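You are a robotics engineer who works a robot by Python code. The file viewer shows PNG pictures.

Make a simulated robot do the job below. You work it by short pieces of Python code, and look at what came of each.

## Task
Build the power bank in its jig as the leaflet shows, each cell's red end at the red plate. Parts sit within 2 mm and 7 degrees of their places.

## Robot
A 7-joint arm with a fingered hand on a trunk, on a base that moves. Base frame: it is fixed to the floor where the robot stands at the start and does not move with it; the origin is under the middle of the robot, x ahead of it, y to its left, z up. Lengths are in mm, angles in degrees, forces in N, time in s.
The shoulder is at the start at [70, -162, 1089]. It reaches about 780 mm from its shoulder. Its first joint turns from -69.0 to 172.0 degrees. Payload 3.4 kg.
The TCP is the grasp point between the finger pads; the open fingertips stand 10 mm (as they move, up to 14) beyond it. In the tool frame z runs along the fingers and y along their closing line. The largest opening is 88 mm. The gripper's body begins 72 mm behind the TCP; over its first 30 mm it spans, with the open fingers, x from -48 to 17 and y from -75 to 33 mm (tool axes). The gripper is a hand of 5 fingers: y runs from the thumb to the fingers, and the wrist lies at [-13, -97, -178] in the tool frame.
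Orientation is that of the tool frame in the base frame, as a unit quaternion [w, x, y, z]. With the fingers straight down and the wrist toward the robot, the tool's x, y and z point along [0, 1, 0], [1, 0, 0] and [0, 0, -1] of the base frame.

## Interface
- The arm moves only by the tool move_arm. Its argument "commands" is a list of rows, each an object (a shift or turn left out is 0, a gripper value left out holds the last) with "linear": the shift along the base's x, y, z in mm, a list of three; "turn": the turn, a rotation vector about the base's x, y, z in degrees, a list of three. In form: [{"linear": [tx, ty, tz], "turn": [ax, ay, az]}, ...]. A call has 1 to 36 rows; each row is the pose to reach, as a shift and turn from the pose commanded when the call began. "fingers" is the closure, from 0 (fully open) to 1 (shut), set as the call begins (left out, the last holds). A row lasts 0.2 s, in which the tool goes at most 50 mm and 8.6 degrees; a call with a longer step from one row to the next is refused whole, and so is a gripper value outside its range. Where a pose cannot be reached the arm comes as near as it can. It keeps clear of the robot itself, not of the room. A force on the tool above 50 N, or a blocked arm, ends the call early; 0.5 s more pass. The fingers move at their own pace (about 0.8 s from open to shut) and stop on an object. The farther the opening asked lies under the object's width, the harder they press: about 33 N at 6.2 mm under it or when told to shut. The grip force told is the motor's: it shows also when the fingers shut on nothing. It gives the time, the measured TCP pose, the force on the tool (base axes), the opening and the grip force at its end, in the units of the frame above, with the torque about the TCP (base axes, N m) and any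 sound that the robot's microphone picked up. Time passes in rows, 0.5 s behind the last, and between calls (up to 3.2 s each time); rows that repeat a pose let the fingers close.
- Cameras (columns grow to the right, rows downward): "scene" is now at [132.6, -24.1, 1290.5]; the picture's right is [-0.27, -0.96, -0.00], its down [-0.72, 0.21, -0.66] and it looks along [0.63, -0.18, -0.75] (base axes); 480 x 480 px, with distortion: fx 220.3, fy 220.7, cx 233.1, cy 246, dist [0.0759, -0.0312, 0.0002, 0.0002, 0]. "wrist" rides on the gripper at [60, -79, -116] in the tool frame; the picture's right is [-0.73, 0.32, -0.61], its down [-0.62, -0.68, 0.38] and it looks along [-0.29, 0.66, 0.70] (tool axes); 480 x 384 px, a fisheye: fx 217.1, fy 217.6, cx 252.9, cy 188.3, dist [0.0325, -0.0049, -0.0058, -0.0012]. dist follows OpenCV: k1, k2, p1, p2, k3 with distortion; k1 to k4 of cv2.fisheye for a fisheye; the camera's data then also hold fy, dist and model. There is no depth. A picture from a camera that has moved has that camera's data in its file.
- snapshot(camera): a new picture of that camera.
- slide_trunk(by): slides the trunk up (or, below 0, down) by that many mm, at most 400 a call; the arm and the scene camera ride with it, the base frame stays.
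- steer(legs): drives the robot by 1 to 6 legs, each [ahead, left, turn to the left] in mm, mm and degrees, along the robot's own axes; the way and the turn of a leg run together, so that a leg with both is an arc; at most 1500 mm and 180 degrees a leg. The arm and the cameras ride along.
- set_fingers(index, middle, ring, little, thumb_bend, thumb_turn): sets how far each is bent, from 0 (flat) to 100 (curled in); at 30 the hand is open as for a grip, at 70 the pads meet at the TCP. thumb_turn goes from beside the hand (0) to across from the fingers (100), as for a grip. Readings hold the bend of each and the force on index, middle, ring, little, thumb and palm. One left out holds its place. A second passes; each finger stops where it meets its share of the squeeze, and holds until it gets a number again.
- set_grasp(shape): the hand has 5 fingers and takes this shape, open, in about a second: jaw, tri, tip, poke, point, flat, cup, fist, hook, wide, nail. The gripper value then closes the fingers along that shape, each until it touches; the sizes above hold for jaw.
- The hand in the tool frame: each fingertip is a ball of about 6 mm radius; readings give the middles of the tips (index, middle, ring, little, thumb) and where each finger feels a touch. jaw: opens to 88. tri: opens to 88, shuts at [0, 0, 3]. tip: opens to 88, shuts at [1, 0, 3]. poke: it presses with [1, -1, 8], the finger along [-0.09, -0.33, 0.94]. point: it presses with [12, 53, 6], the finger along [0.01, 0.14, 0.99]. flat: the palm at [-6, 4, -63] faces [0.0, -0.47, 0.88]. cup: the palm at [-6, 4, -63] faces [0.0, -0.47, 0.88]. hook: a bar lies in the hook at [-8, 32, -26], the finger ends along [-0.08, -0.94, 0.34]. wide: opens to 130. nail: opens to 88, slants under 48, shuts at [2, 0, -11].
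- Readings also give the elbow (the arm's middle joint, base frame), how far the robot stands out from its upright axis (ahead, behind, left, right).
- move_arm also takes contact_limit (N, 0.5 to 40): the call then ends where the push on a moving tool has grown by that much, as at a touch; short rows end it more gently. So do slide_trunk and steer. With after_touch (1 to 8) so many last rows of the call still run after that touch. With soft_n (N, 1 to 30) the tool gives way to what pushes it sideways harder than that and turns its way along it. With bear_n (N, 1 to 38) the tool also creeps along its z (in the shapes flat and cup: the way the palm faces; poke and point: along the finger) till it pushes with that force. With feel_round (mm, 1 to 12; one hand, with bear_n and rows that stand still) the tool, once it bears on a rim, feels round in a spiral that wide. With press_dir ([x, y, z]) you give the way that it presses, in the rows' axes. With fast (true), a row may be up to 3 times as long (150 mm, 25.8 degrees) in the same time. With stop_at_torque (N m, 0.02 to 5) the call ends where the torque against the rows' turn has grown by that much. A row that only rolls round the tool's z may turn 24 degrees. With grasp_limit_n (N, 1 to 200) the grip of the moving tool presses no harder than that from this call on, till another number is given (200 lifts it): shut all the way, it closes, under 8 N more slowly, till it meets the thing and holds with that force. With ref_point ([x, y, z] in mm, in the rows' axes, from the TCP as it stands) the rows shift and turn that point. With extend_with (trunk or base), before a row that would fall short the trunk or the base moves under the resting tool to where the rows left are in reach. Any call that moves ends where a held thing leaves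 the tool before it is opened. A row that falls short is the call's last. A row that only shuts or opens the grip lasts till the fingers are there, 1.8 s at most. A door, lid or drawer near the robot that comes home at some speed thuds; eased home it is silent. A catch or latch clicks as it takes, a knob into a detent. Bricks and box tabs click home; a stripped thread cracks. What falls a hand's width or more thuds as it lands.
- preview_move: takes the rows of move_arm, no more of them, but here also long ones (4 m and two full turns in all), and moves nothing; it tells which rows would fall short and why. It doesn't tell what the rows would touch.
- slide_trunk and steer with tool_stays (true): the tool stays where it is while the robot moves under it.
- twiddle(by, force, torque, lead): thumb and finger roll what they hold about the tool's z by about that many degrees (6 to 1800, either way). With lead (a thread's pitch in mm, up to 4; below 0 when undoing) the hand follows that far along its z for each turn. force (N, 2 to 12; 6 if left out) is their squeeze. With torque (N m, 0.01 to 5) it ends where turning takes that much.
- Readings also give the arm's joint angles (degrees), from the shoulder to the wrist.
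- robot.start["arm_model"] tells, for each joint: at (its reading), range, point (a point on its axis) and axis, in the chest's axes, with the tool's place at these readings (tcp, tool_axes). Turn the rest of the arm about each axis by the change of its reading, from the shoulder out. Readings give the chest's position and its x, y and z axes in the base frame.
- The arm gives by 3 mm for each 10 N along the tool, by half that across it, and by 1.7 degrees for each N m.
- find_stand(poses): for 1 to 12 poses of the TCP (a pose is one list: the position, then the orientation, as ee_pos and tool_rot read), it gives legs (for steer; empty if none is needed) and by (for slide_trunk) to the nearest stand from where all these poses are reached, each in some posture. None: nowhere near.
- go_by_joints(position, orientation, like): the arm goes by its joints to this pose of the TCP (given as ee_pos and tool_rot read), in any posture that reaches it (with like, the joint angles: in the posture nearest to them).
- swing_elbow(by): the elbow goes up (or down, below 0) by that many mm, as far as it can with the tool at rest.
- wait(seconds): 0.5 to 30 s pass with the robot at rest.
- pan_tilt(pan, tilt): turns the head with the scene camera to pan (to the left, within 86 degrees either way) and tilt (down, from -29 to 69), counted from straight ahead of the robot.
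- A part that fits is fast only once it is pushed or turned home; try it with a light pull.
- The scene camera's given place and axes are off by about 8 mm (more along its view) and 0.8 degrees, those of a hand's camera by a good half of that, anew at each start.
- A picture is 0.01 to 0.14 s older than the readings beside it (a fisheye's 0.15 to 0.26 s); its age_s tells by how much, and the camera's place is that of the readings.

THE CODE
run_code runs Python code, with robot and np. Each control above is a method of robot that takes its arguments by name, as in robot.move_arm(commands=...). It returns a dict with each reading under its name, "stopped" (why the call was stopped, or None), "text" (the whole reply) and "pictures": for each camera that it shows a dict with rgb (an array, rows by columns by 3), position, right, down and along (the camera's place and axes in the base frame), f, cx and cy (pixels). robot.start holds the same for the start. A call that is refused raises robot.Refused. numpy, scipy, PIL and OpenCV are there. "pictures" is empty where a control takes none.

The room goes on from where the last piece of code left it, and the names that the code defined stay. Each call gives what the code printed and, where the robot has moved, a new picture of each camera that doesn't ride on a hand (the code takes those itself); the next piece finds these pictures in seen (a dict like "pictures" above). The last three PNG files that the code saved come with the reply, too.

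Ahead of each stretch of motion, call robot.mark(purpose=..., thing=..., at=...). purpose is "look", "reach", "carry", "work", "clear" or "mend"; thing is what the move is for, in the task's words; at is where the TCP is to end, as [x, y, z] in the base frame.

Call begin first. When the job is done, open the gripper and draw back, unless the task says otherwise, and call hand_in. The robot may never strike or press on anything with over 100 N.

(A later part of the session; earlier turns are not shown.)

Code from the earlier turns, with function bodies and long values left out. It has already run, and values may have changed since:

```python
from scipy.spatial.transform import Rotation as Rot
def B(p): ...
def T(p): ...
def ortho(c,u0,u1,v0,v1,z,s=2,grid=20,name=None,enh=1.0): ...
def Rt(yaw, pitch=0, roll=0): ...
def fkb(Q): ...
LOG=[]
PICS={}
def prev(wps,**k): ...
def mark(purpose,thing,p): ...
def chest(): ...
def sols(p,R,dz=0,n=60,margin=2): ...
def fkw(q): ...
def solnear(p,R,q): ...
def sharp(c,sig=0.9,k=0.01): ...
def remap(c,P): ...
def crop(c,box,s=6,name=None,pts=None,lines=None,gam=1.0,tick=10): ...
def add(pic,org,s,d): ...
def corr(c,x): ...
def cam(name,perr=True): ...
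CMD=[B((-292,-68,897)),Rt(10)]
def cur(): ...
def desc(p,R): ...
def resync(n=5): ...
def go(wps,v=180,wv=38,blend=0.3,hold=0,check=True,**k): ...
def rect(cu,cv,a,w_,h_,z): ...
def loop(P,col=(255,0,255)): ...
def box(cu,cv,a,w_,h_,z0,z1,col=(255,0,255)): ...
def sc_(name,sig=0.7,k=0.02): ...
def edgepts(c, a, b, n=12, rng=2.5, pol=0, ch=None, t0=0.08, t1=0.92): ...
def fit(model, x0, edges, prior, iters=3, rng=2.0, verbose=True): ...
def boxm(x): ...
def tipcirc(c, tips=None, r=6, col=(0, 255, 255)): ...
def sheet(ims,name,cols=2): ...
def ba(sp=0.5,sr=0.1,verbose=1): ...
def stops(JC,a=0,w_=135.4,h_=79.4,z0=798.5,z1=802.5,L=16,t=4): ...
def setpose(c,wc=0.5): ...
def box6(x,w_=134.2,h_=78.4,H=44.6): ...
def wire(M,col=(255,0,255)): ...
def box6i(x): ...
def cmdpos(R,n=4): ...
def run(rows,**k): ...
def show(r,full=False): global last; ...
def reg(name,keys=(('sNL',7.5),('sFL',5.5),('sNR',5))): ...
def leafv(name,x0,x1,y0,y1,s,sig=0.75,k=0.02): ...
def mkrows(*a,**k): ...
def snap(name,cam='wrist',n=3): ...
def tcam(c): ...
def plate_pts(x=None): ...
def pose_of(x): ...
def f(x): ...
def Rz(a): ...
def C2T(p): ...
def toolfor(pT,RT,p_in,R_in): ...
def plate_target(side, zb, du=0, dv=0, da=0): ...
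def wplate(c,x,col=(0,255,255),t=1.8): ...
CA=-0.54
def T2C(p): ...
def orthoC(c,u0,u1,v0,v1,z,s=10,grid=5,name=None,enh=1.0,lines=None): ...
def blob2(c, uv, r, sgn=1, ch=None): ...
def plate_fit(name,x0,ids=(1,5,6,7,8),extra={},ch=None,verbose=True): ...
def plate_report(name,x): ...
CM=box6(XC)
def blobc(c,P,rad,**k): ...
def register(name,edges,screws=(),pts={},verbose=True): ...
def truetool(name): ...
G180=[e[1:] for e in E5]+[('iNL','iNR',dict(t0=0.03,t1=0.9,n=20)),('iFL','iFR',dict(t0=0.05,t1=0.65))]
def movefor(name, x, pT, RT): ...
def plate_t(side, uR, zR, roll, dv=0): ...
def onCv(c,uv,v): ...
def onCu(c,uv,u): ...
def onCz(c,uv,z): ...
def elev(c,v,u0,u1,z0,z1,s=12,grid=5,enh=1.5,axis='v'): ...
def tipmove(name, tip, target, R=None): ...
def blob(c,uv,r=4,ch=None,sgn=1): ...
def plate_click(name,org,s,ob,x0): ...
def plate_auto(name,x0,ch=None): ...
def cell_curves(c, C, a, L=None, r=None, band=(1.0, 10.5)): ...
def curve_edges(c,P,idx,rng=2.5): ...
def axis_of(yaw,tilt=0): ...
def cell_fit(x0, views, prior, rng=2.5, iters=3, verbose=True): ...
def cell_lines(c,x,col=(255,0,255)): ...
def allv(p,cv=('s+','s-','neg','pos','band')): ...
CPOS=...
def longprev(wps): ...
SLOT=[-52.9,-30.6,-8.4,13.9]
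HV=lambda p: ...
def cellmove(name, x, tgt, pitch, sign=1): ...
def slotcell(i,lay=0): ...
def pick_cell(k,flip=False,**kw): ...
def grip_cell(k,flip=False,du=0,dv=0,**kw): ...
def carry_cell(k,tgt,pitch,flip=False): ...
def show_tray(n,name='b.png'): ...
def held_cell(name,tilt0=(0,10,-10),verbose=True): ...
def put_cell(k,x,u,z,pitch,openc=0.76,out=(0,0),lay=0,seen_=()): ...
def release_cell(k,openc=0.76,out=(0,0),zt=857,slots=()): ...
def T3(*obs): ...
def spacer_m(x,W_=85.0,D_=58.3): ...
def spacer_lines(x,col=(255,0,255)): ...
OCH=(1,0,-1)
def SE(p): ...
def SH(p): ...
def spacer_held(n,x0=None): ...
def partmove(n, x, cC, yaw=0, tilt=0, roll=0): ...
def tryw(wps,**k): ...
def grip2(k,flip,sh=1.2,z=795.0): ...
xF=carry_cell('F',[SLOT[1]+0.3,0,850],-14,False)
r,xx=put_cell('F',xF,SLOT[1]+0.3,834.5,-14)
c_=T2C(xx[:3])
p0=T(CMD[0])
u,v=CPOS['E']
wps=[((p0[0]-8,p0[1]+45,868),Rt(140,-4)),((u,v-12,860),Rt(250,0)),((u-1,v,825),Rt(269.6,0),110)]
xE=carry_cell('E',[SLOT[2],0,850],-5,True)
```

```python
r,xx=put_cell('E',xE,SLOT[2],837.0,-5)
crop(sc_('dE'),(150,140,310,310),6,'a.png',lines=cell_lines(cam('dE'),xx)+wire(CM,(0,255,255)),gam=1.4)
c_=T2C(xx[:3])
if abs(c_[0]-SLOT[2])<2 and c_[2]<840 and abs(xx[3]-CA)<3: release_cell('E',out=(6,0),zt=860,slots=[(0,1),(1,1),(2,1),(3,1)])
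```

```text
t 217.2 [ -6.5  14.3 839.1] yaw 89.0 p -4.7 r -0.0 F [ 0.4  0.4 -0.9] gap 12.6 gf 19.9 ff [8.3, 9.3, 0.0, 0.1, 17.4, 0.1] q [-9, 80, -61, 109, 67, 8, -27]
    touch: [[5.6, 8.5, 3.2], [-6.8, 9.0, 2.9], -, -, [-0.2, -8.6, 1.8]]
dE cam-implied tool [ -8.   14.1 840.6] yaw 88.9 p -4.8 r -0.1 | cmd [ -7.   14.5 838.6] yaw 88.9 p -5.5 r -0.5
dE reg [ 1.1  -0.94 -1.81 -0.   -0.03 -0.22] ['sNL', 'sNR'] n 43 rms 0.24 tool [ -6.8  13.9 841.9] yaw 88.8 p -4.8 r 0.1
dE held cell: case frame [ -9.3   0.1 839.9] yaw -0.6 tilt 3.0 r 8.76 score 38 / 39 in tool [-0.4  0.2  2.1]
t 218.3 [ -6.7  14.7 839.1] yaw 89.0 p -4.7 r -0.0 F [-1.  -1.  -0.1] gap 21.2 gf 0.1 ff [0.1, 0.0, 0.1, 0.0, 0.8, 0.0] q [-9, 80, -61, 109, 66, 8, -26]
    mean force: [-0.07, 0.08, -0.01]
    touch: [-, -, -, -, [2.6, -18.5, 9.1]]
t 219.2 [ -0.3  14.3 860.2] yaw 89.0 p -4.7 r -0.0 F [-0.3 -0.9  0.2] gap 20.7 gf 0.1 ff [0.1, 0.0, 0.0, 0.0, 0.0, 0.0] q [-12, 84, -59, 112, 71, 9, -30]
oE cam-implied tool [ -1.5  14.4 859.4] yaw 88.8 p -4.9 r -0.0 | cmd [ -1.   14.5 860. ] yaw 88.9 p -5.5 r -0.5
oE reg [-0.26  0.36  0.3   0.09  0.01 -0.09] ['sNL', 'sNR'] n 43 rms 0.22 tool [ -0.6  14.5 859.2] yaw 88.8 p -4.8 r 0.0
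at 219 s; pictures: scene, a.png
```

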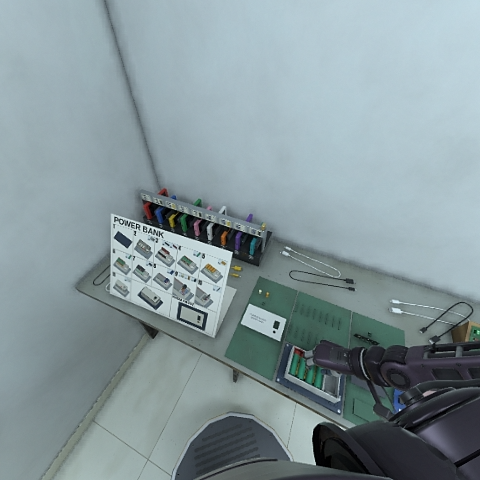

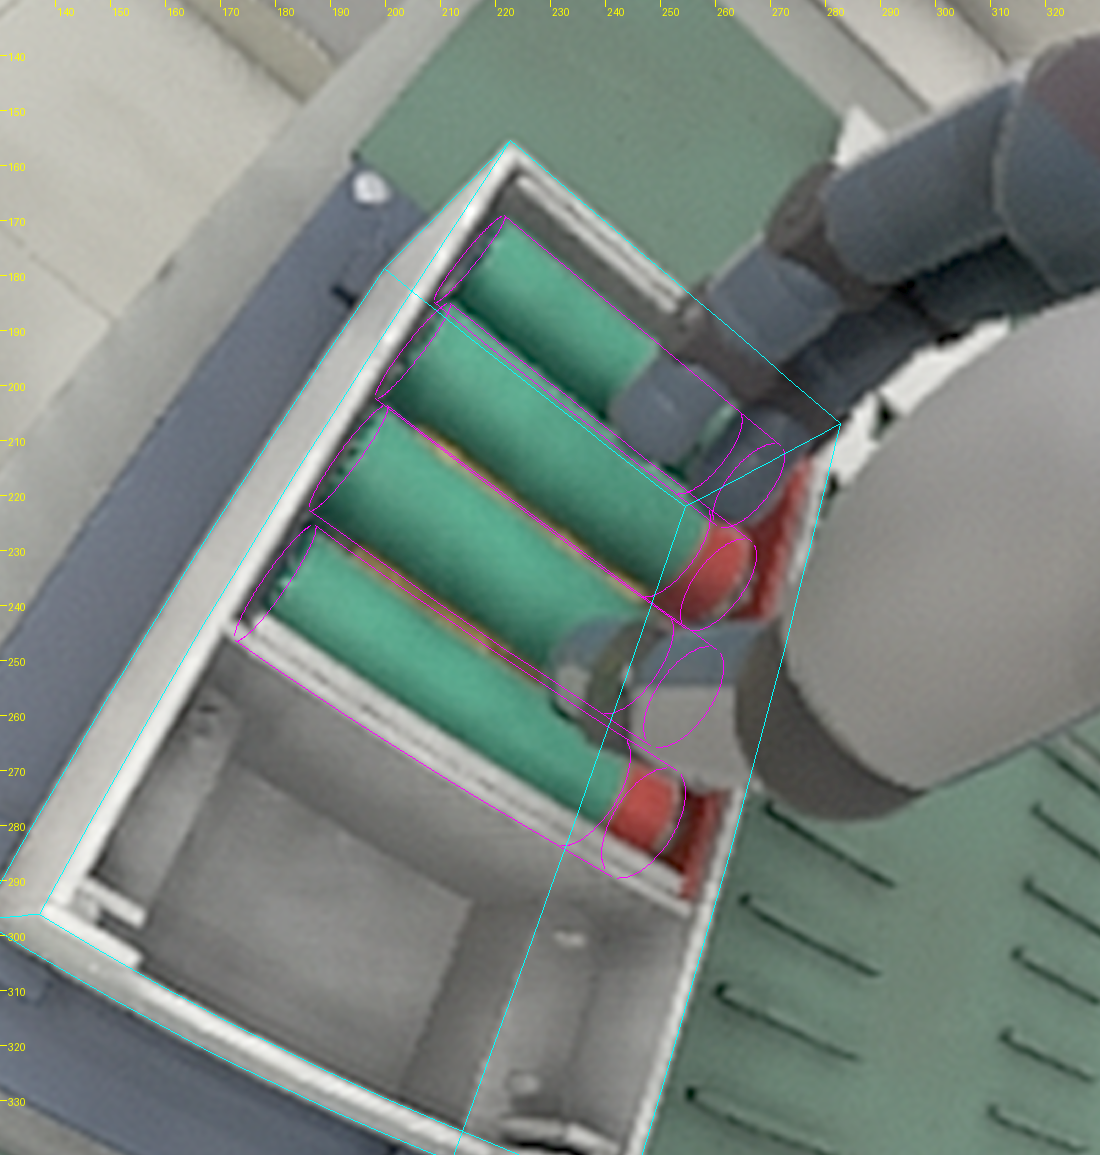

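```python
for n in PICS:
    try:
        if 'tips' in PICS[n]: print(n,desc(*truetool(n)),end=' | ')
    except Exception as e: pass
import glob; print(glob.glob('*.png'))
```

```text
l1 [-419.2  -97.9 1028.1] yaw 40.2 p 0.2 r 0.1 | l2 [-292.   -68.1  897. ] yaw 10.0 p 0.3 r 0.4 | s2 [-170.4 -147.3 1446.4] yaw 3.2 p 3.7 r 38.6 | c1 [-171.3   -0.1  871.2] yaw -2.9 p 0.1 r 0.3 | c2 [-176.8    1.   816.2] yaw -2.9 p 0.1 r 0.3 | c3 [-176.4    0.7  816.6] yaw -2.9 p 0.1 r 0.2 | c4 [  1.5  13.5 836.5] yaw -0.6 p -0.1 r 0.0 | c5 [  0.   13.2 828. ] yaw 0.4 p -0.1 r 0.2 | c6 [  1.7  13.3 827.4] yaw 0.4 p -0.1 r 0.2 | c7 [  1.8  13.3 824.9] yaw -0.5 p -0.1 r 0.2 | c8 [  1.8  15.  859.1] yaw -0.7 p 0.3 r 0.1 | k1 [152.7 206.6 848.1] yaw -0.7 p 0.3 r 0.2 | k2 [149.  210.4 819.6] yaw -0.7 p 0.2 r 0.1 | k3 [149.4 209.2 819.3] yaw -0.6 p 0.2 r 0.2 | k4 [148.5 209.3 884.3] yaw -0.7 p 0.3 r 0.1 | k5 [-15.7 -23.3 878.1] yaw -176.5 p -18.0 r -0.9 | k6 [-16.1 -17.9 872.1] yaw -172.0 p -9.3 r 1.3 | k7 [-15.5 -20.2 865.5] yaw -173.3 p -10.3 r 2.1 | k8 [-14.  -21.8 860.3] yaw -174.3 p -8.8 r -3.9 | k9 [-15.8 -20.2 844.7] yaw -174.9 p -10.9 r -2.7 | k10 [-15.9 -33.9 837.9] yaw -174.8 p -10.8 r -2.3 | r1 [-189.7  168.6  846.2] yaw -1.0 p 0.0 r 0.2 | r2 [-189.5  167.1  818.9] yaw -0.8 p 0.0 r 0.1 | r3 [-16.1  54.6 886.5] yaw -0.2 p 0.0 r 0.3 | r4 [-19.   46.6 872.6] yaw 4.9 p -8.4 r 1.1 | r5 [-19.1  45.4 870.9] yaw 9.5 p -9.4 r 0.8 | r6 [-15.9  39.4 873.5] yaw -1.3 p -8.8 r 0.0 | r7 [-17.1  42.1 870.5] yaw 3.7 p -9.1 r 0.9 | r8 [-17.7  47.5 869.7] yaw -0.8 p -8.3 r -0.2 | r9 [-16.8  52.4 869.7] yaw -7.1 p -10.9 r -0.5 | r10 [-15.1  49.6 867.7] yaw -10.5 p -14.1 r 2.7 | r11 [-15.9  49.3 847.2] yaw -10.5 p -14.9 r 0.6 | r12 [-16.6  50.2 846.3] yaw -10.6 p -14.8 r 0.6 | a1 [ 10.5 117.6 826.7] yaw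 90.0 p -0.1 r 0.1 | a2 [ 10.  118.5 795.3] yaw 89.8 p -0.2 r 0.1 | a3 [-28.9  15.7 851.4] yaw 89.6 p -10.2 r -0.0 | a4 [-29.5  15.2 850.7] yaw 89.4 p -10.2 r 0.2 | a5 [-26.   15.5 849.1] yaw 95.8 p -14.7 r 11.4 | a6 [-25.9  14.4 817.7] yaw 98.1 p -15.4 r 13.3 | a7 [-21.8  16.6 854.8] yaw 98.1 p -15.3 r 13.0 | pD [ 52.  117.  824.3] yaw 89.9 p -0.2 r 0.3 | gD [ 51.3 117.2 794.5] yaw 89.9 p -0.3 r 0.2 | hD [ -7.7  15.5 849.7] yaw 89.6 p -0.1 r 0.1 | dD [ -6.4  13.4 824.7] yaw 88.6 p -0.0 r 0.6 | oD [ -6.3  13.1 857. ] yaw 88.6 p 0.0 r 0.6 | pA [-69.1 118.1 824.5] yaw 89.5 p -0.1 r 0.1 | gA [-69.4 117.7 794.5] yaw 89.5 p -0.2 r 0.0 | hA [-48.8  13.8 852.1] yaw 89.4 p -17.9 r 0.3 | dA [-47.   15.  840.9] yaw 88.9 p -18.5 r -0.1 | oA [-40.8  14.6 859.9] yaw 88.9 p -18.3 r -0.4 | pB [-29.8 118.6 824.2] yaw -90.3 p 0.1 r -0.3 | gB [-29.1 118.5 795.2] yaw -90.6 p -0.0 r -0.3 | hB [ 15.   14.4 851.5] yaw 89.2 p 11.9 r -0.1 | dB [ 13.   13.8 841. ] yaw 88.9 p 12.2 r -0.3 | oB [ 23.   13.9 861.2] yaw 88.9 p 12.2 r -0.4 | sp1 [145.4  -9.6 828.2] yaw 89.8 p -0.3 r -0.0 | sp2 [148.5  -8.5 801.7] yaw 89.8 p -0.1 r -0.1 | sp3 [-16.7  16.2 868.6] yaw 89.4 p -8.3 r -0.0 | sp4 [-20.3  13.3 847.3] yaw 88.7 p -9.2 r 0.1 | sp5 [-18.7  13.7 831.2] yaw 88.1 p -5.0 r -0.0 | sp6 [-18.3  15.5 828.6] yaw 88.1 p -4.2 r 0.4 | sp7 [-18.9  14.2 829.6] yaw 88.0 p -3.8 r 0.6 | sp8 [-17.4  14.1 861.7] yaw 88.0 p -3.7 r 0.6 | pG [ 11.1 206.2 825.2] yaw -90.6 p -7.6 r 0.2 | gG [ 11.  205.4 795.8] yaw -90.5 p -7.5 r 0.2 | hG [-48.3  14.1 852.3] yaw 89.4 p -17.7 r 0.4 | dG [-48.2  15.4 841.1] yaw 90.5 p -17.8 r -0.8 | oG [-42.9  15.9 855.5] yaw 90.5 p -17.6 r -0.9 | pH [ 50.4 204.6 825.1] yaw 89.7 p 0.4 r 0.5 | gH [ 51.4 204.2 794.9] yaw 89.7 p 0.3 r 0.4 | hH [ 12.8  14.6 853.7] yaw 89.2 p 12.1 r 0.4 | dH [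 16.   13.6 838.6] yaw 89.6 p 12.1 r -1.3 | oH [ 16.7  13.7 856.7] yaw 89.7 p 12.2 r -1.3 | pF [-29.3 206.7 824.2] yaw 89.7 p -6.1 r 0.5 | gF [-26.5 206.3 795.9] yaw 89.7 p -6.0 r 0.4 | hF [-26.7  14.7 850.5] yaw 89.2 p -13.4 r 0.4 | dF [-27.7  13.4 836.4] yaw 89.5 p -14.3 r 1.7 | oF [-27.1  15.  855.7] yaw 89.5 p -14.2 r 1.6 | pE [-69.8 205.  824.6] yaw -90.2 p 0.6 r 0.2 | gE [-68.2 207.3 796.3] yaw -90.2 p 0.5 r 0.2 | hE [ -5.3  13.9 850.5] yaw 89.3 p -4.5 r 0.6 | dE [ -6.8  13.9 841.9] yaw 88.8 p -4.8 r 0.1 | oE [ -0.6  14.5 859.2] yaw 88.8 p -4.8 r 0.0 | ['a.png', 'v1.png', 'c.png', 'v2.png', 'b.png']
at 219 s; pictures: none, as the robot has not moved
```

```python
leafv('l2',-420,10,-10,310,2.6).save('a.png')
ims=[ortho(sc_(n),90,270,-20,180,791.5,s=3,enh=1.4) for n in ('k4','k1','sp1','sp3','pH','pD')]
sheet(ims,'b.png',3)
```

```text
at 219 s; pictures: a.png, b.png
```

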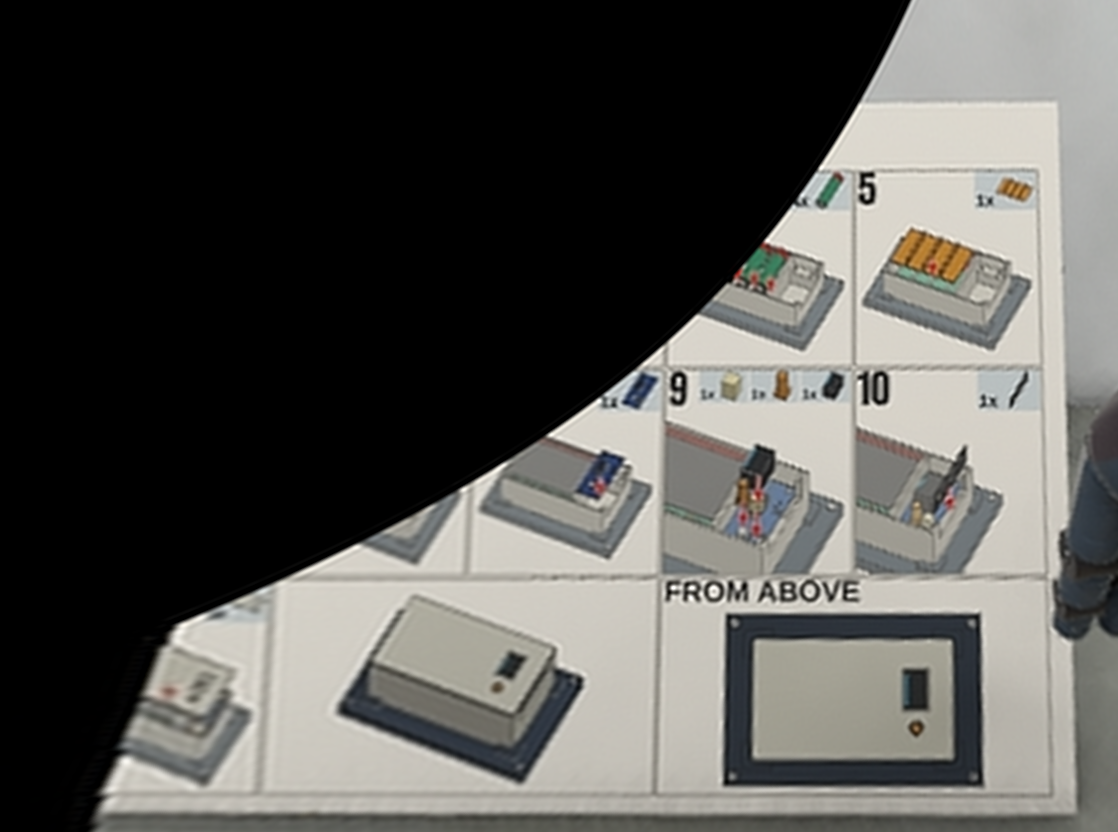

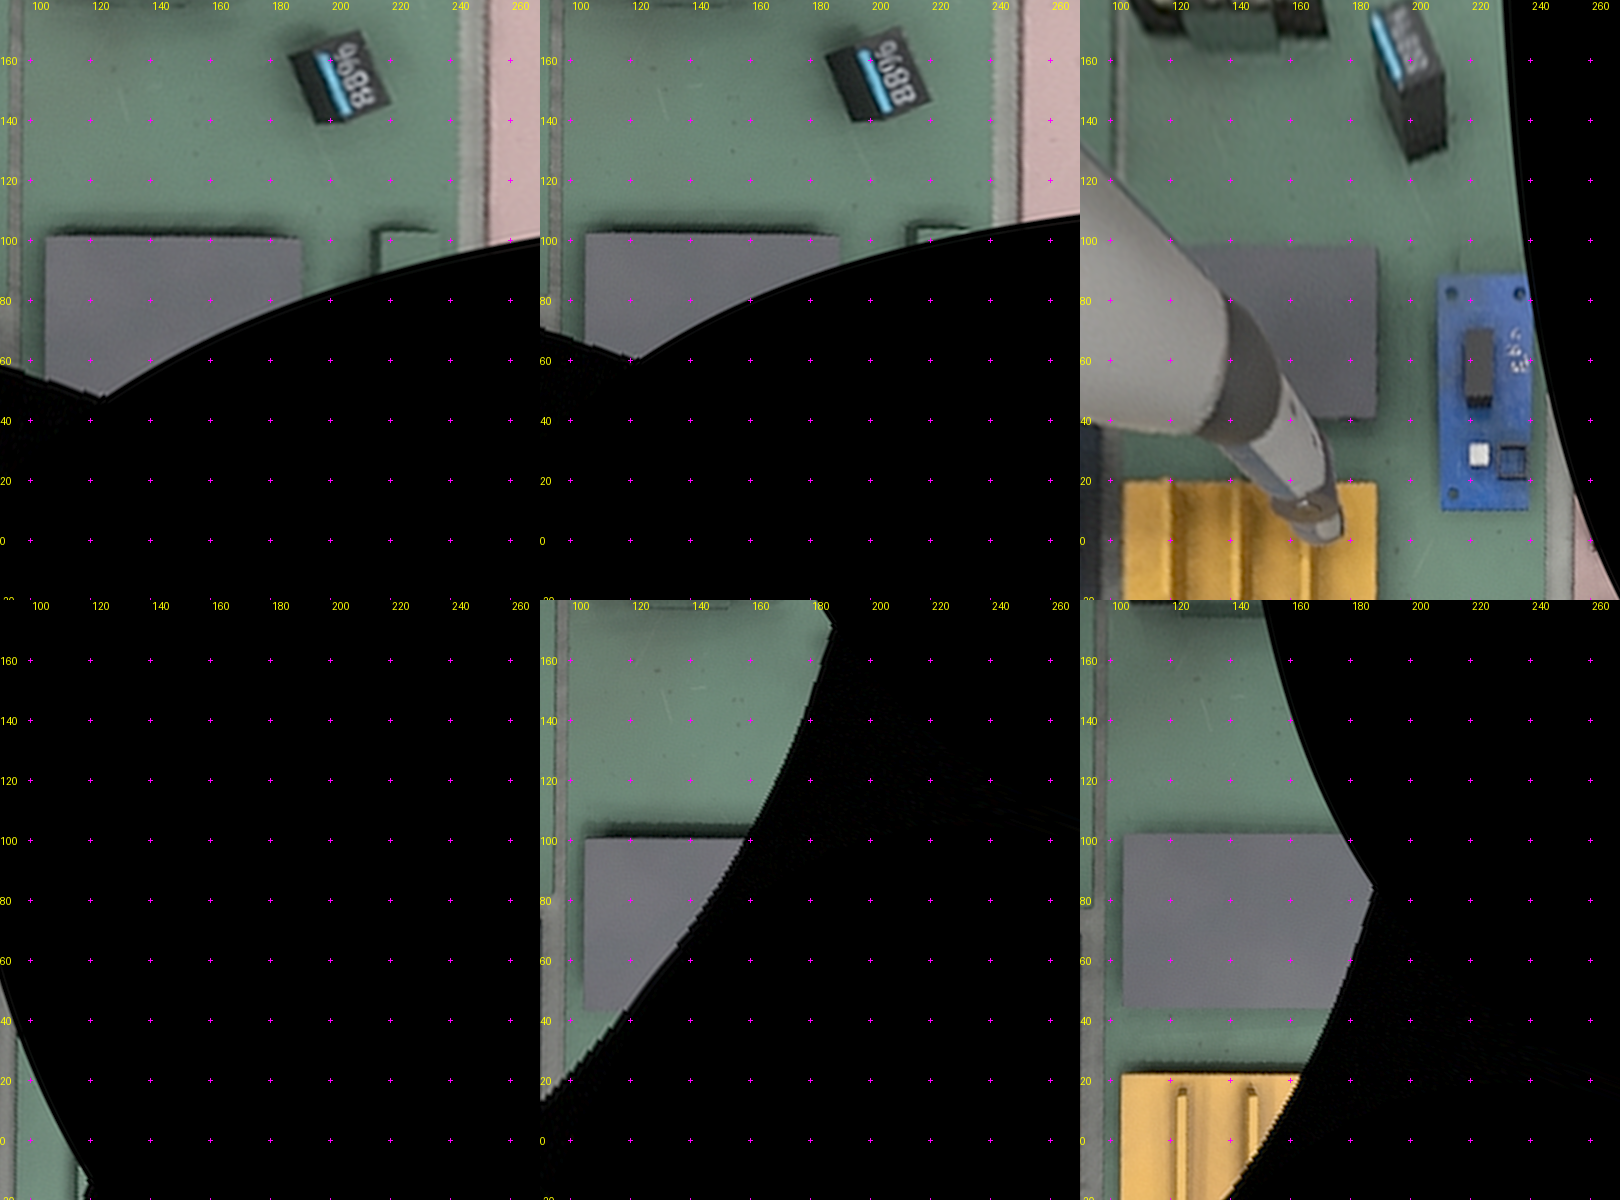

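```python
s3=snap('s3','scene')
ims=[ortho(sc_(n),80,240,-60,120,789.8,s=3,enh=1.4) for n in ('oH','dH','hH')]+[ortho(sharp(PICS['s3'],0.7,0.02),80,240,-60,120,789.8,s=3,enh=1.4)]
sheet(ims,'a.png',4)
ims=[elev(sc_(n),102,95,200,775,800,s=10) for n in ('k1','k2','k3','pH','gH','k4')]
sheet(ims,'b.png',1)
ims=[elev(sc_(n),43.6,95,200,775,800,s=10) for n in ('sp1','sp2','oH','dH')]
sheet(ims,'c.png',1)
```

```text
at 219 s; pictures: a.png, b.png, c.png
```

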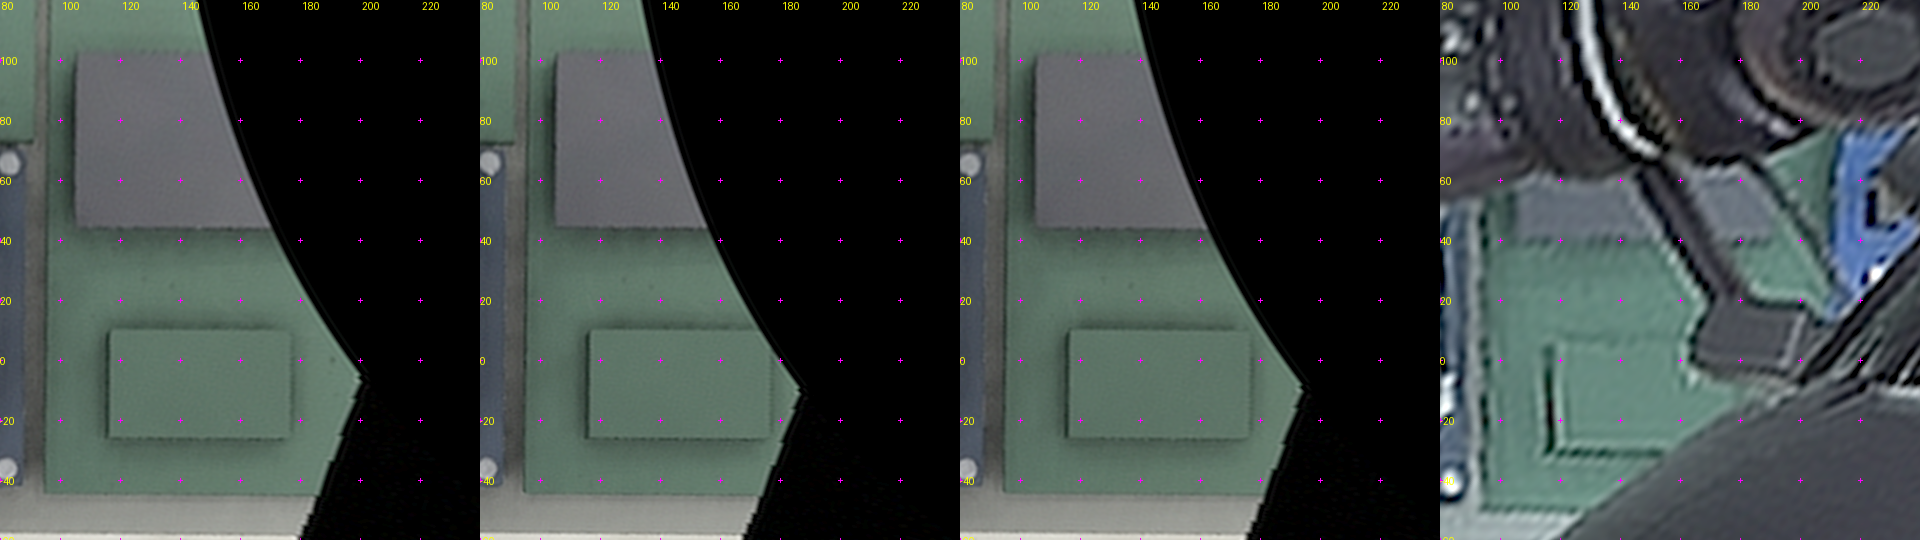

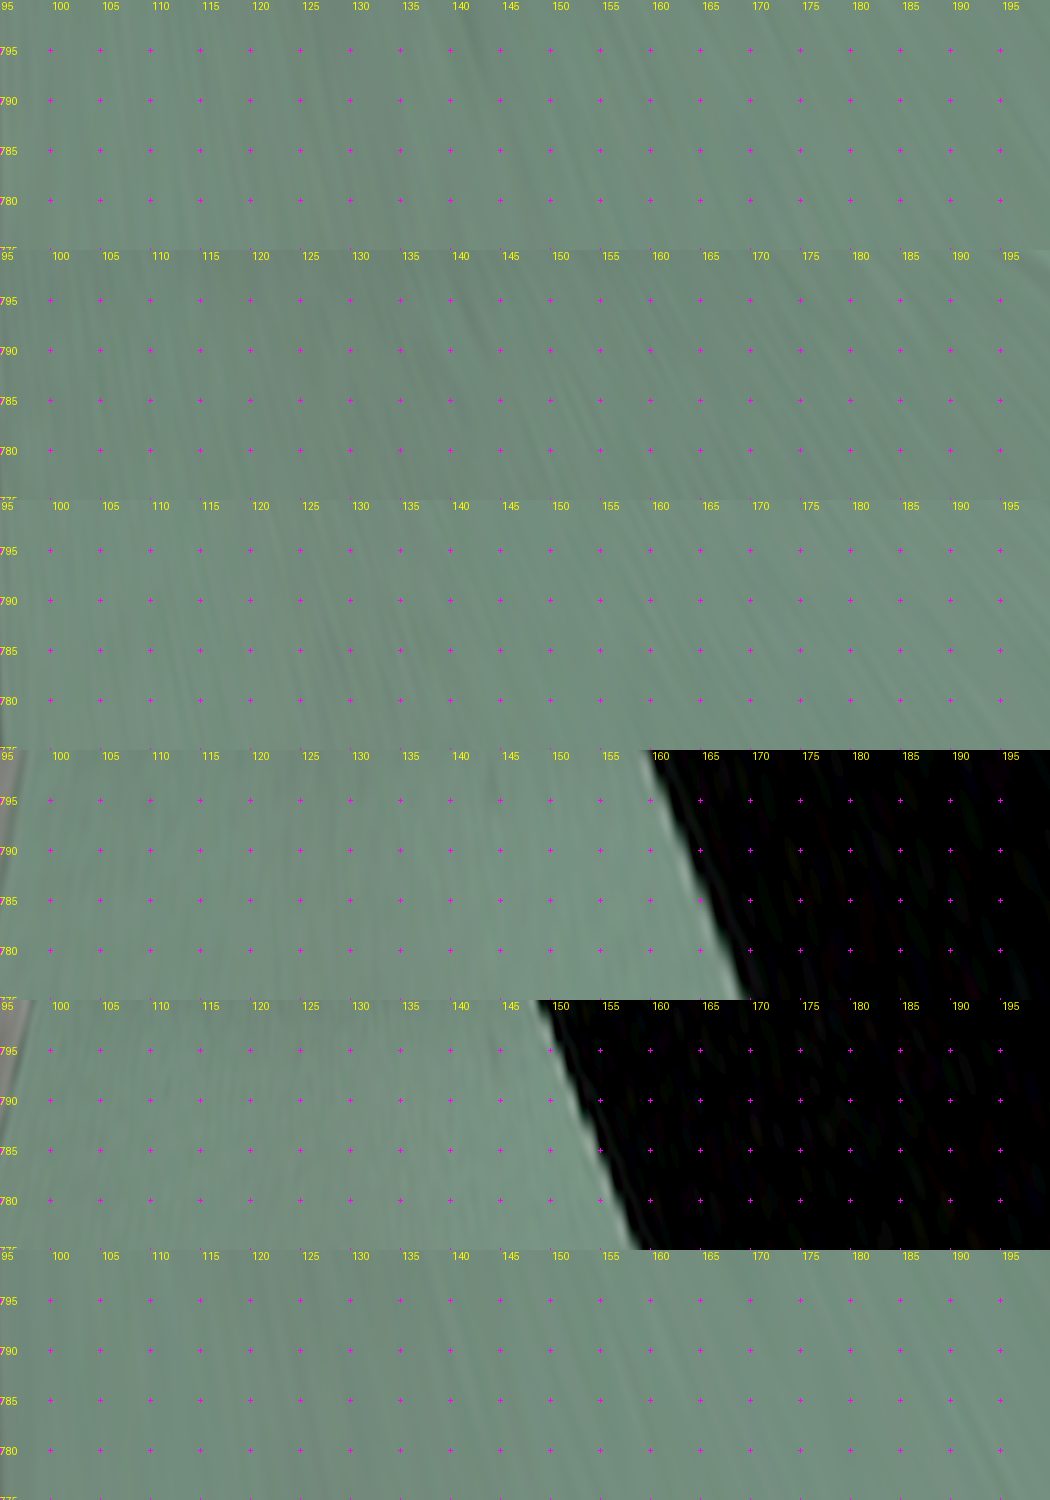

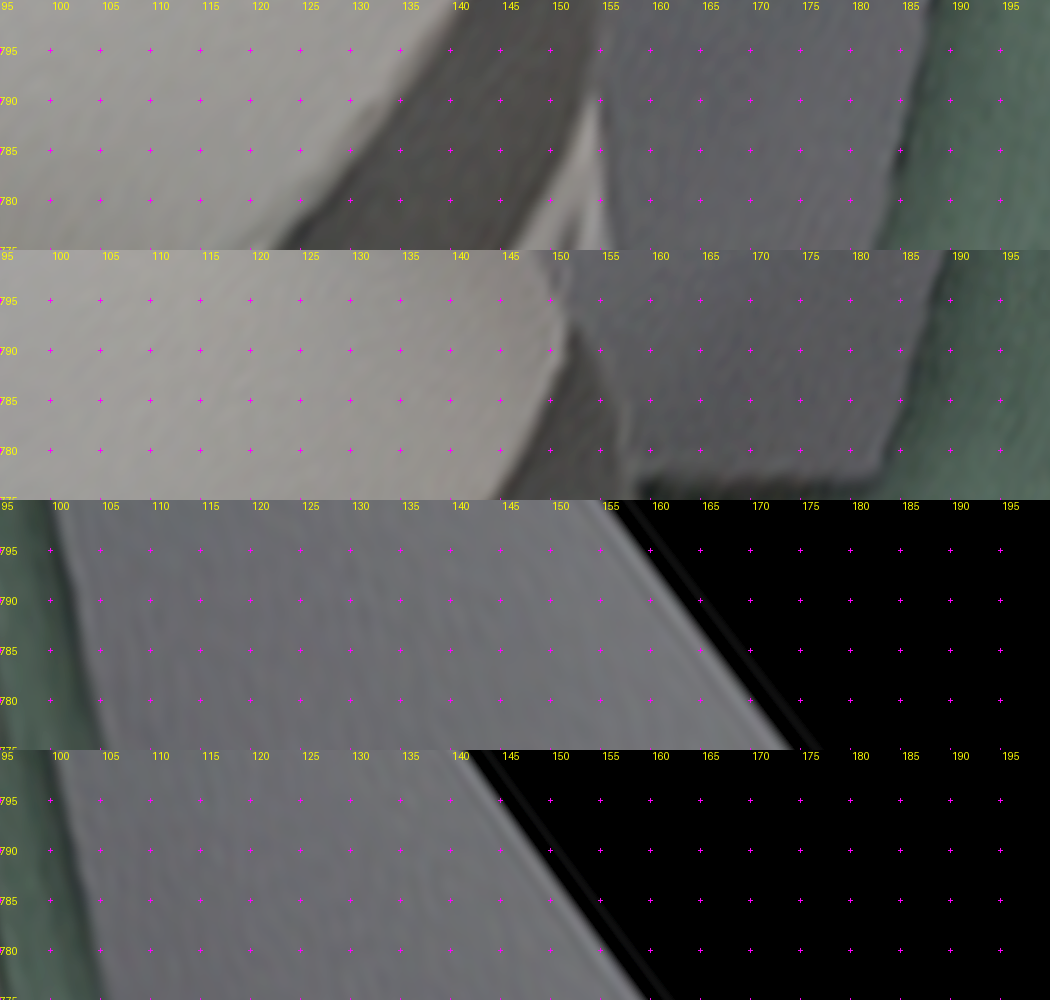

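```python
for t in LOG:
    if 'finger_gap: 58' in t or 'finger_gap: 7' in t or 'finger_gap: 6' in t: print([l for l in t.split('\n') if l.startswith(('finger_gap','fingertips','shape'))])
p0=T(CMD[0]); PU,PV=147.3,72.8
def tryl(wps):
    p0_,R0_=cur(); rows=[]; pt=np.zeros(3)
    for p,R in wps:
        t=np.degrees(Rot.from_matrix(R@R0_.T).as_rotvec()); n=np.linalg.norm(t)
        if n>1e-6: t=min([t,t*(n-360)/n,t*(n+360)/n],key=lambda a:np.linalg.norm(a-pt))
        pt=t; rows.append({'linear':(B(p)-p0_).tolist(),'turn':t.tolist()})
    return robot.preview_move(commands=rows)['text'].split('\n')[0][:200]
for yw,ro,pi in ((0,-11,0),(0,11,0),(180,11,0),(180,-11,0)):
    print(yw,ro,tryl([((70,45,866),Rt((89+yw)/2)),((PU,PV,850),Rt(yw)),((PU,PV,793),Rt(yw)),((PU,PV,860),Rt(yw)),((-15,14,862),Rt(yw,pi,ro)),((-15,14,843),Rt(yw,pi,ro))]))
```

```text
['finger_gap: 76.6', 'shape: tri', 'fingertips: [[6.5, 47.2, 2.6], [-6.8, 43.2, 2.9], [-21.1, -5.9, -47.2], [-30.9, -7.6, -53.8], [-0.6, -44.5, 3.0]]']
['finger_gap: 74.1', 'shape: tri', 'fingertips: [[6.9, 45.7, 2.7], [-7.1, 42.7, 3.0], [-20.9, -4.7, -54.2], [-31.0, -5.4, -59.1], [0.8, -41.8, 3.5]]']
['finger_gap: 73.8', 'shape: tri', 'fingertips: [[7.1, 45.4, 3.6], [-7.1, 42.7, 3.0], [-21.1, -4.0, -54.9], [-31.0, -5.4, -59.1], [-0.6, -41.9, 3.5]]']
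['finger_gap: 73.8', 'shape: tri', 'fingertips: [[7.1, 45.4, 3.6], [-7.1, 42.7, 3.0], [-21.1, -4.0, -54.9], [-31.0, -5.4, -59.1], [-0.6, -41.9, 3.5]]']
['finger_gap: 74.0', 'shape: tri', 'fingertips: [[8.4, 46.1, 2.8], [-7.1, 42.7, 3.0], [-21.1, -4.0, -54.9], [-31.0, -5.4, -59.1], [-0.6, -41.9, 3.5]]']
['finger_gap: 58.5', 'shape: tri', 'fingertips: [[6.4, 35.0, 4.1], [-6.7, 35.6, 3.8], [-21.7, -5.7, -45.7], [-29.9, -6.0, -51.8], [0.1, -34.5, 3.3]]']
['finger_gap: 58.5', 'shape: tri', 'fingertips: [[6.4, 35.0, 4.1], [-6.7, 35.6, 3.8], [-21.7, -5.7, -45.7], [-29.9, -6.0, -51.8], [0.1, -34.5, 3.3]]']
0 -11 every row is in reach
0 11 every row is in reach
180 11 every row is in reach
180 -11 every row is in reach
at 219 s; pictures: scene
```

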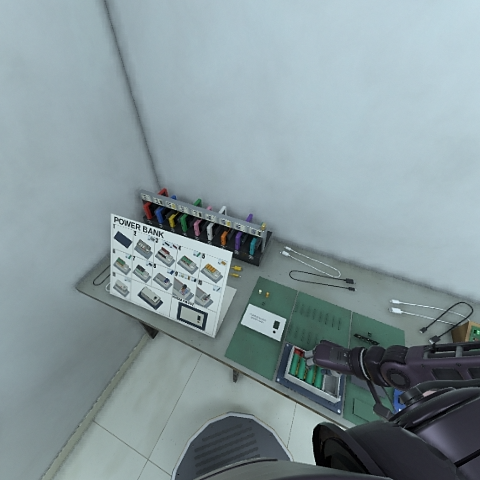

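```python
mark('reach','pad',(PU-4,PV,793.7))
r=go([((65,42,868),Rt(130)),((PU-6,PV,856),Rt(176)),((PU-4,PV,826),Rt(179.6),110)],v=180,wv=42,blend=0.3,fingers=0.2)
snap('pd1')
crop(sc_('pd1'),(60,60,400,384),3,'a.png',gam=1.3)
ortho(sc_('pd1'),90,260,0,180,791.8,s=6,enh=1.4,grid=10,name='b.png')
```

```text
t 222.6 [141.7  70.3 825.8] yaw 179.6 p 0.1 r 0.2 F [-0.   0.1 -0.2] gap 71.6 gf 0.1 ff [0.1, 0.0, 0.1, 0.1, 0.0, 0.0] q [28, 76, -87, 78, -66, 62, 24]
pd1 cam-implied tool [140.8  69.2 826. ] yaw 179.6 p 0.1 r 0.2 | cmd [143.3  72.8 826. ] yaw 179.6 p 0.0 r -0.0
at 223 s; pictures: scene, a.png, b.png
```

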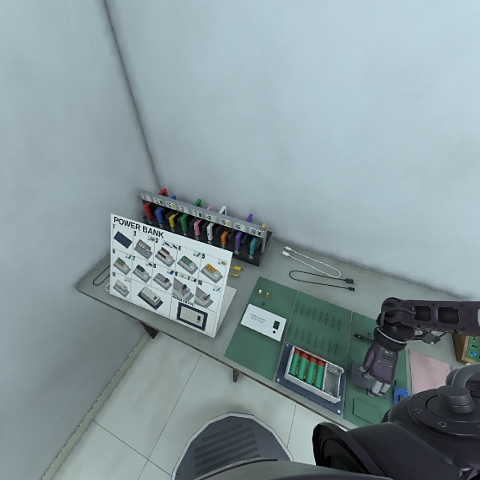

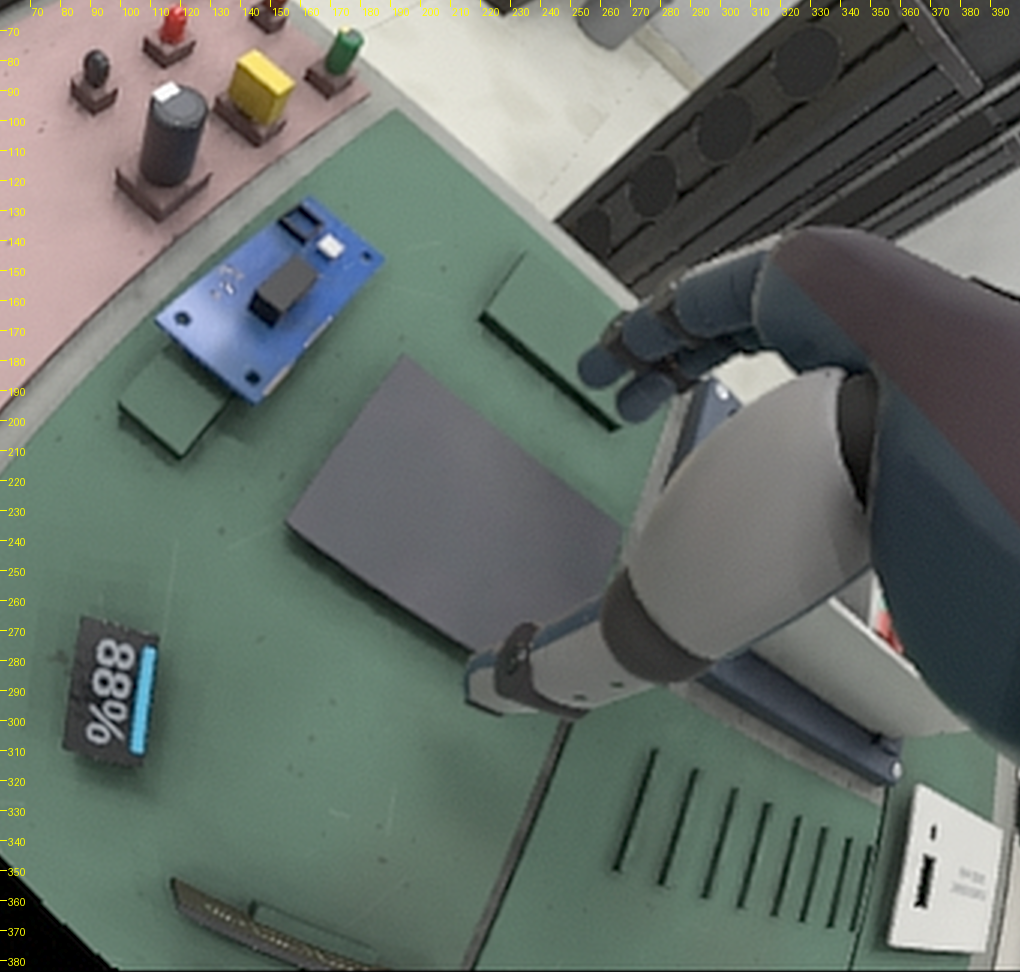

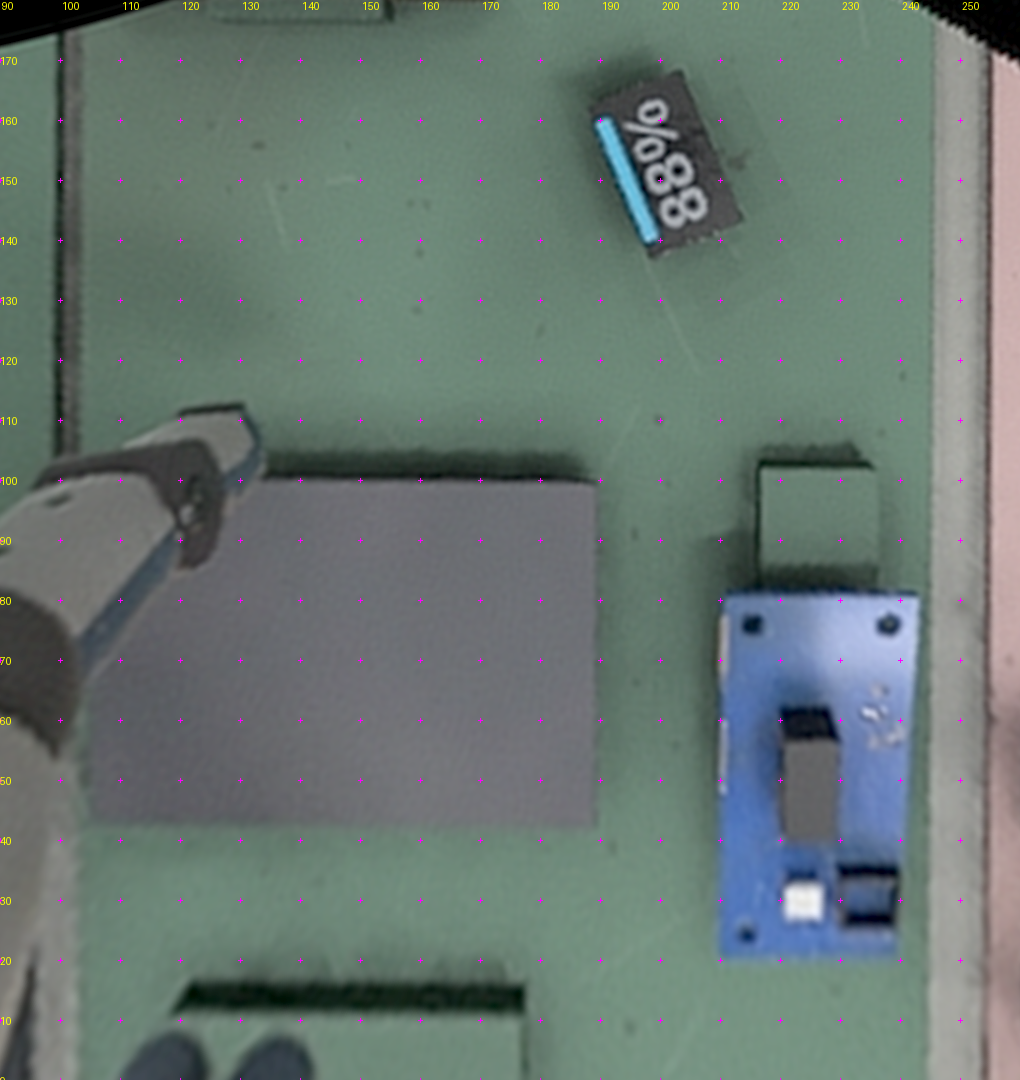

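```python
def pad_m(x):
    R=Rot.from_euler('ZYX',x[3:6],degrees=True).as_matrix(); d={}; W_,D_=x[6:8]
    for n,(sx,sy) in zip(('NL','NR','FR','FL'),((-1,-1),(1,-1),(1,1),(-1,1))): d[n]=x[:3]+R@[sx*W_/2,sy*D_/2,0]; d['b'+n]=x[:3]+R@[sx*W_/2,sy*D_/2,-1.7]
    return d
def pad_lines(x,col=(255,0,255)):
    M=pad_m(x); return [(M[a],M[b],col) for a,b in (('NL','NR'),('NR','FR'),('FR','FL'),('FL','NL'))]
print(OCH); print(G180)
x0=np.r_[147,71.3,791.8,-0.4,0,0,84.6,58]
ed=[('pd1','NL','NR',dict(ch=(1,-1,0),t0=0.05,t1=0.95,n=14)),('pd1','NR','FR',dict(ch=(1,-1,0),n=12)),('pd1','FL','FR',dict(t0=0.4,t1=0.95,n=10))]
xp=fit(pad_m,x0,ed,[3,3,.3,3,.1,.1,.3,1]); print('tool',desc(*truetool('pd1')))
crop(sc_('pd1'),(140,160,290,310),6,'a.png',lines=pad_lines(xp),gam=1.3)
```

```text
(1, 0, -1)
[('tNL', 'tNR', {'t0': 0.62, 't1': 0.9}), ('tFL', 'tNL', {'t1': 0.7, 'pol': 0}), ('bFL', 'bFR', {'t0': 0.2, 't1': 0.8}), ('tFR', 'bFR', {'t1': 0.7}), ('tFL', 'bFL', {'t1': 0.7}), ('tFR', 'tNR', {'t0': 0.02, 't1': 0.1, 'n': 3}), ('iNL', 'iNR', {'t0': 0.03, 't1': 0.9, 'n': 20}), ('iFL', 'iFR', {'t0': 0.05, 't1': 0.65})]
fit [147.32  71.03 791.79  -0.57  -0.01   0.    84.6   57.77]
   [('pd1', 'NL', 'NR', 14, 0.0), ('pd1', 'NR', 'FR', 12, 0.0), ('pd1', 'FL', 'FR', 10, -0.01)]
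tool [141.4  70.  825.9] yaw 179.6 p 0.1 r 0.2
at 223 s; pictures: a.png
```

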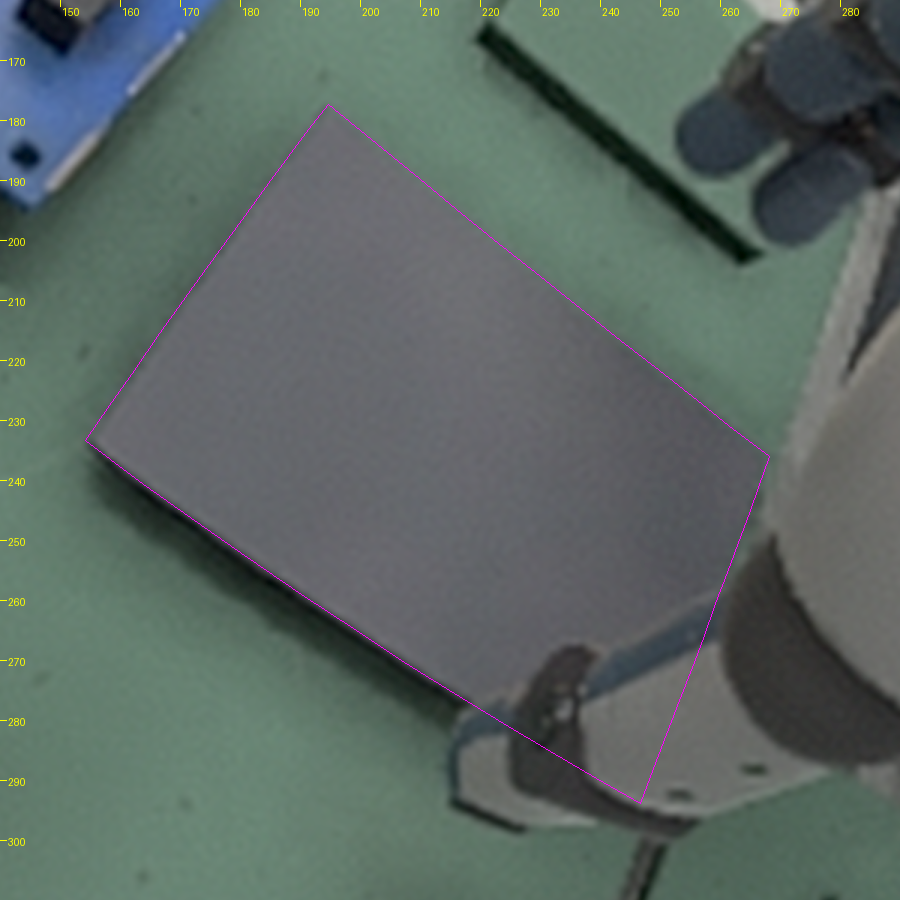

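```python
r=go([((143.3,73.4,793.6),Rt(179.5))],v=60,blend=0.2)
snap('pd2')
ed=[('pd2','NL','NR',dict(ch=(1,-1,0),t0=0.62,t1=0.95,n=10)),('pd2','NR','FR',dict(ch=(1,-1,0),n=12)),('pd2','FL','FR',dict(t0=0.6,t1=0.95,n=10))]
x2=fit(pad_m,np.r_[147.3,72,791.8,-.5,0,0,84.6,58],ed,[3,3,2,3,.1,.1,.3,.3],rng=3); print('tool',desc(*truetool('pd2')))
crop(sc_('pd2'),(140,130,310,310),5,'a.png',lines=pad_lines(x2)+tipcirc(cam('pd2'),r=4.7),gam=1.3)
```

```text
t 223.7 [142.7  72.1 793.8] yaw 179.5 p 0.3 r 0.0 F [-0.6  0.8  0.5] gap 71.6 gf 0.0 ff [0.0, 1.7, 0.1, 0.0, 0.0, 0.0] q [29, 70, -92, 69, -62, 60, 19]
    touch: [-, [-9.4, 41.7, 9.6], -, -, -]
pd2 cam-implied tool [141.3  70.5 794.1] yaw 179.5 p 0.1 r 0.1 | cmd [143.3  73.4 793.6] yaw 179.5 p 0.0 r -0.0
fit [147.01  71.42 790.16  -0.33   0.     0.    84.6   57.93]
   [('pd2', 'NL', 'NR', 10, 0.03), ('pd2', 'NR', 'FR', 12, -0.02), ('pd2', 'FL', 'FR', 10, -0.01)]
tool [142.2  71.5 793.9] yaw 179.5 p 0.2 r 0.1
at 224 s; pictures: scene, a.png
```

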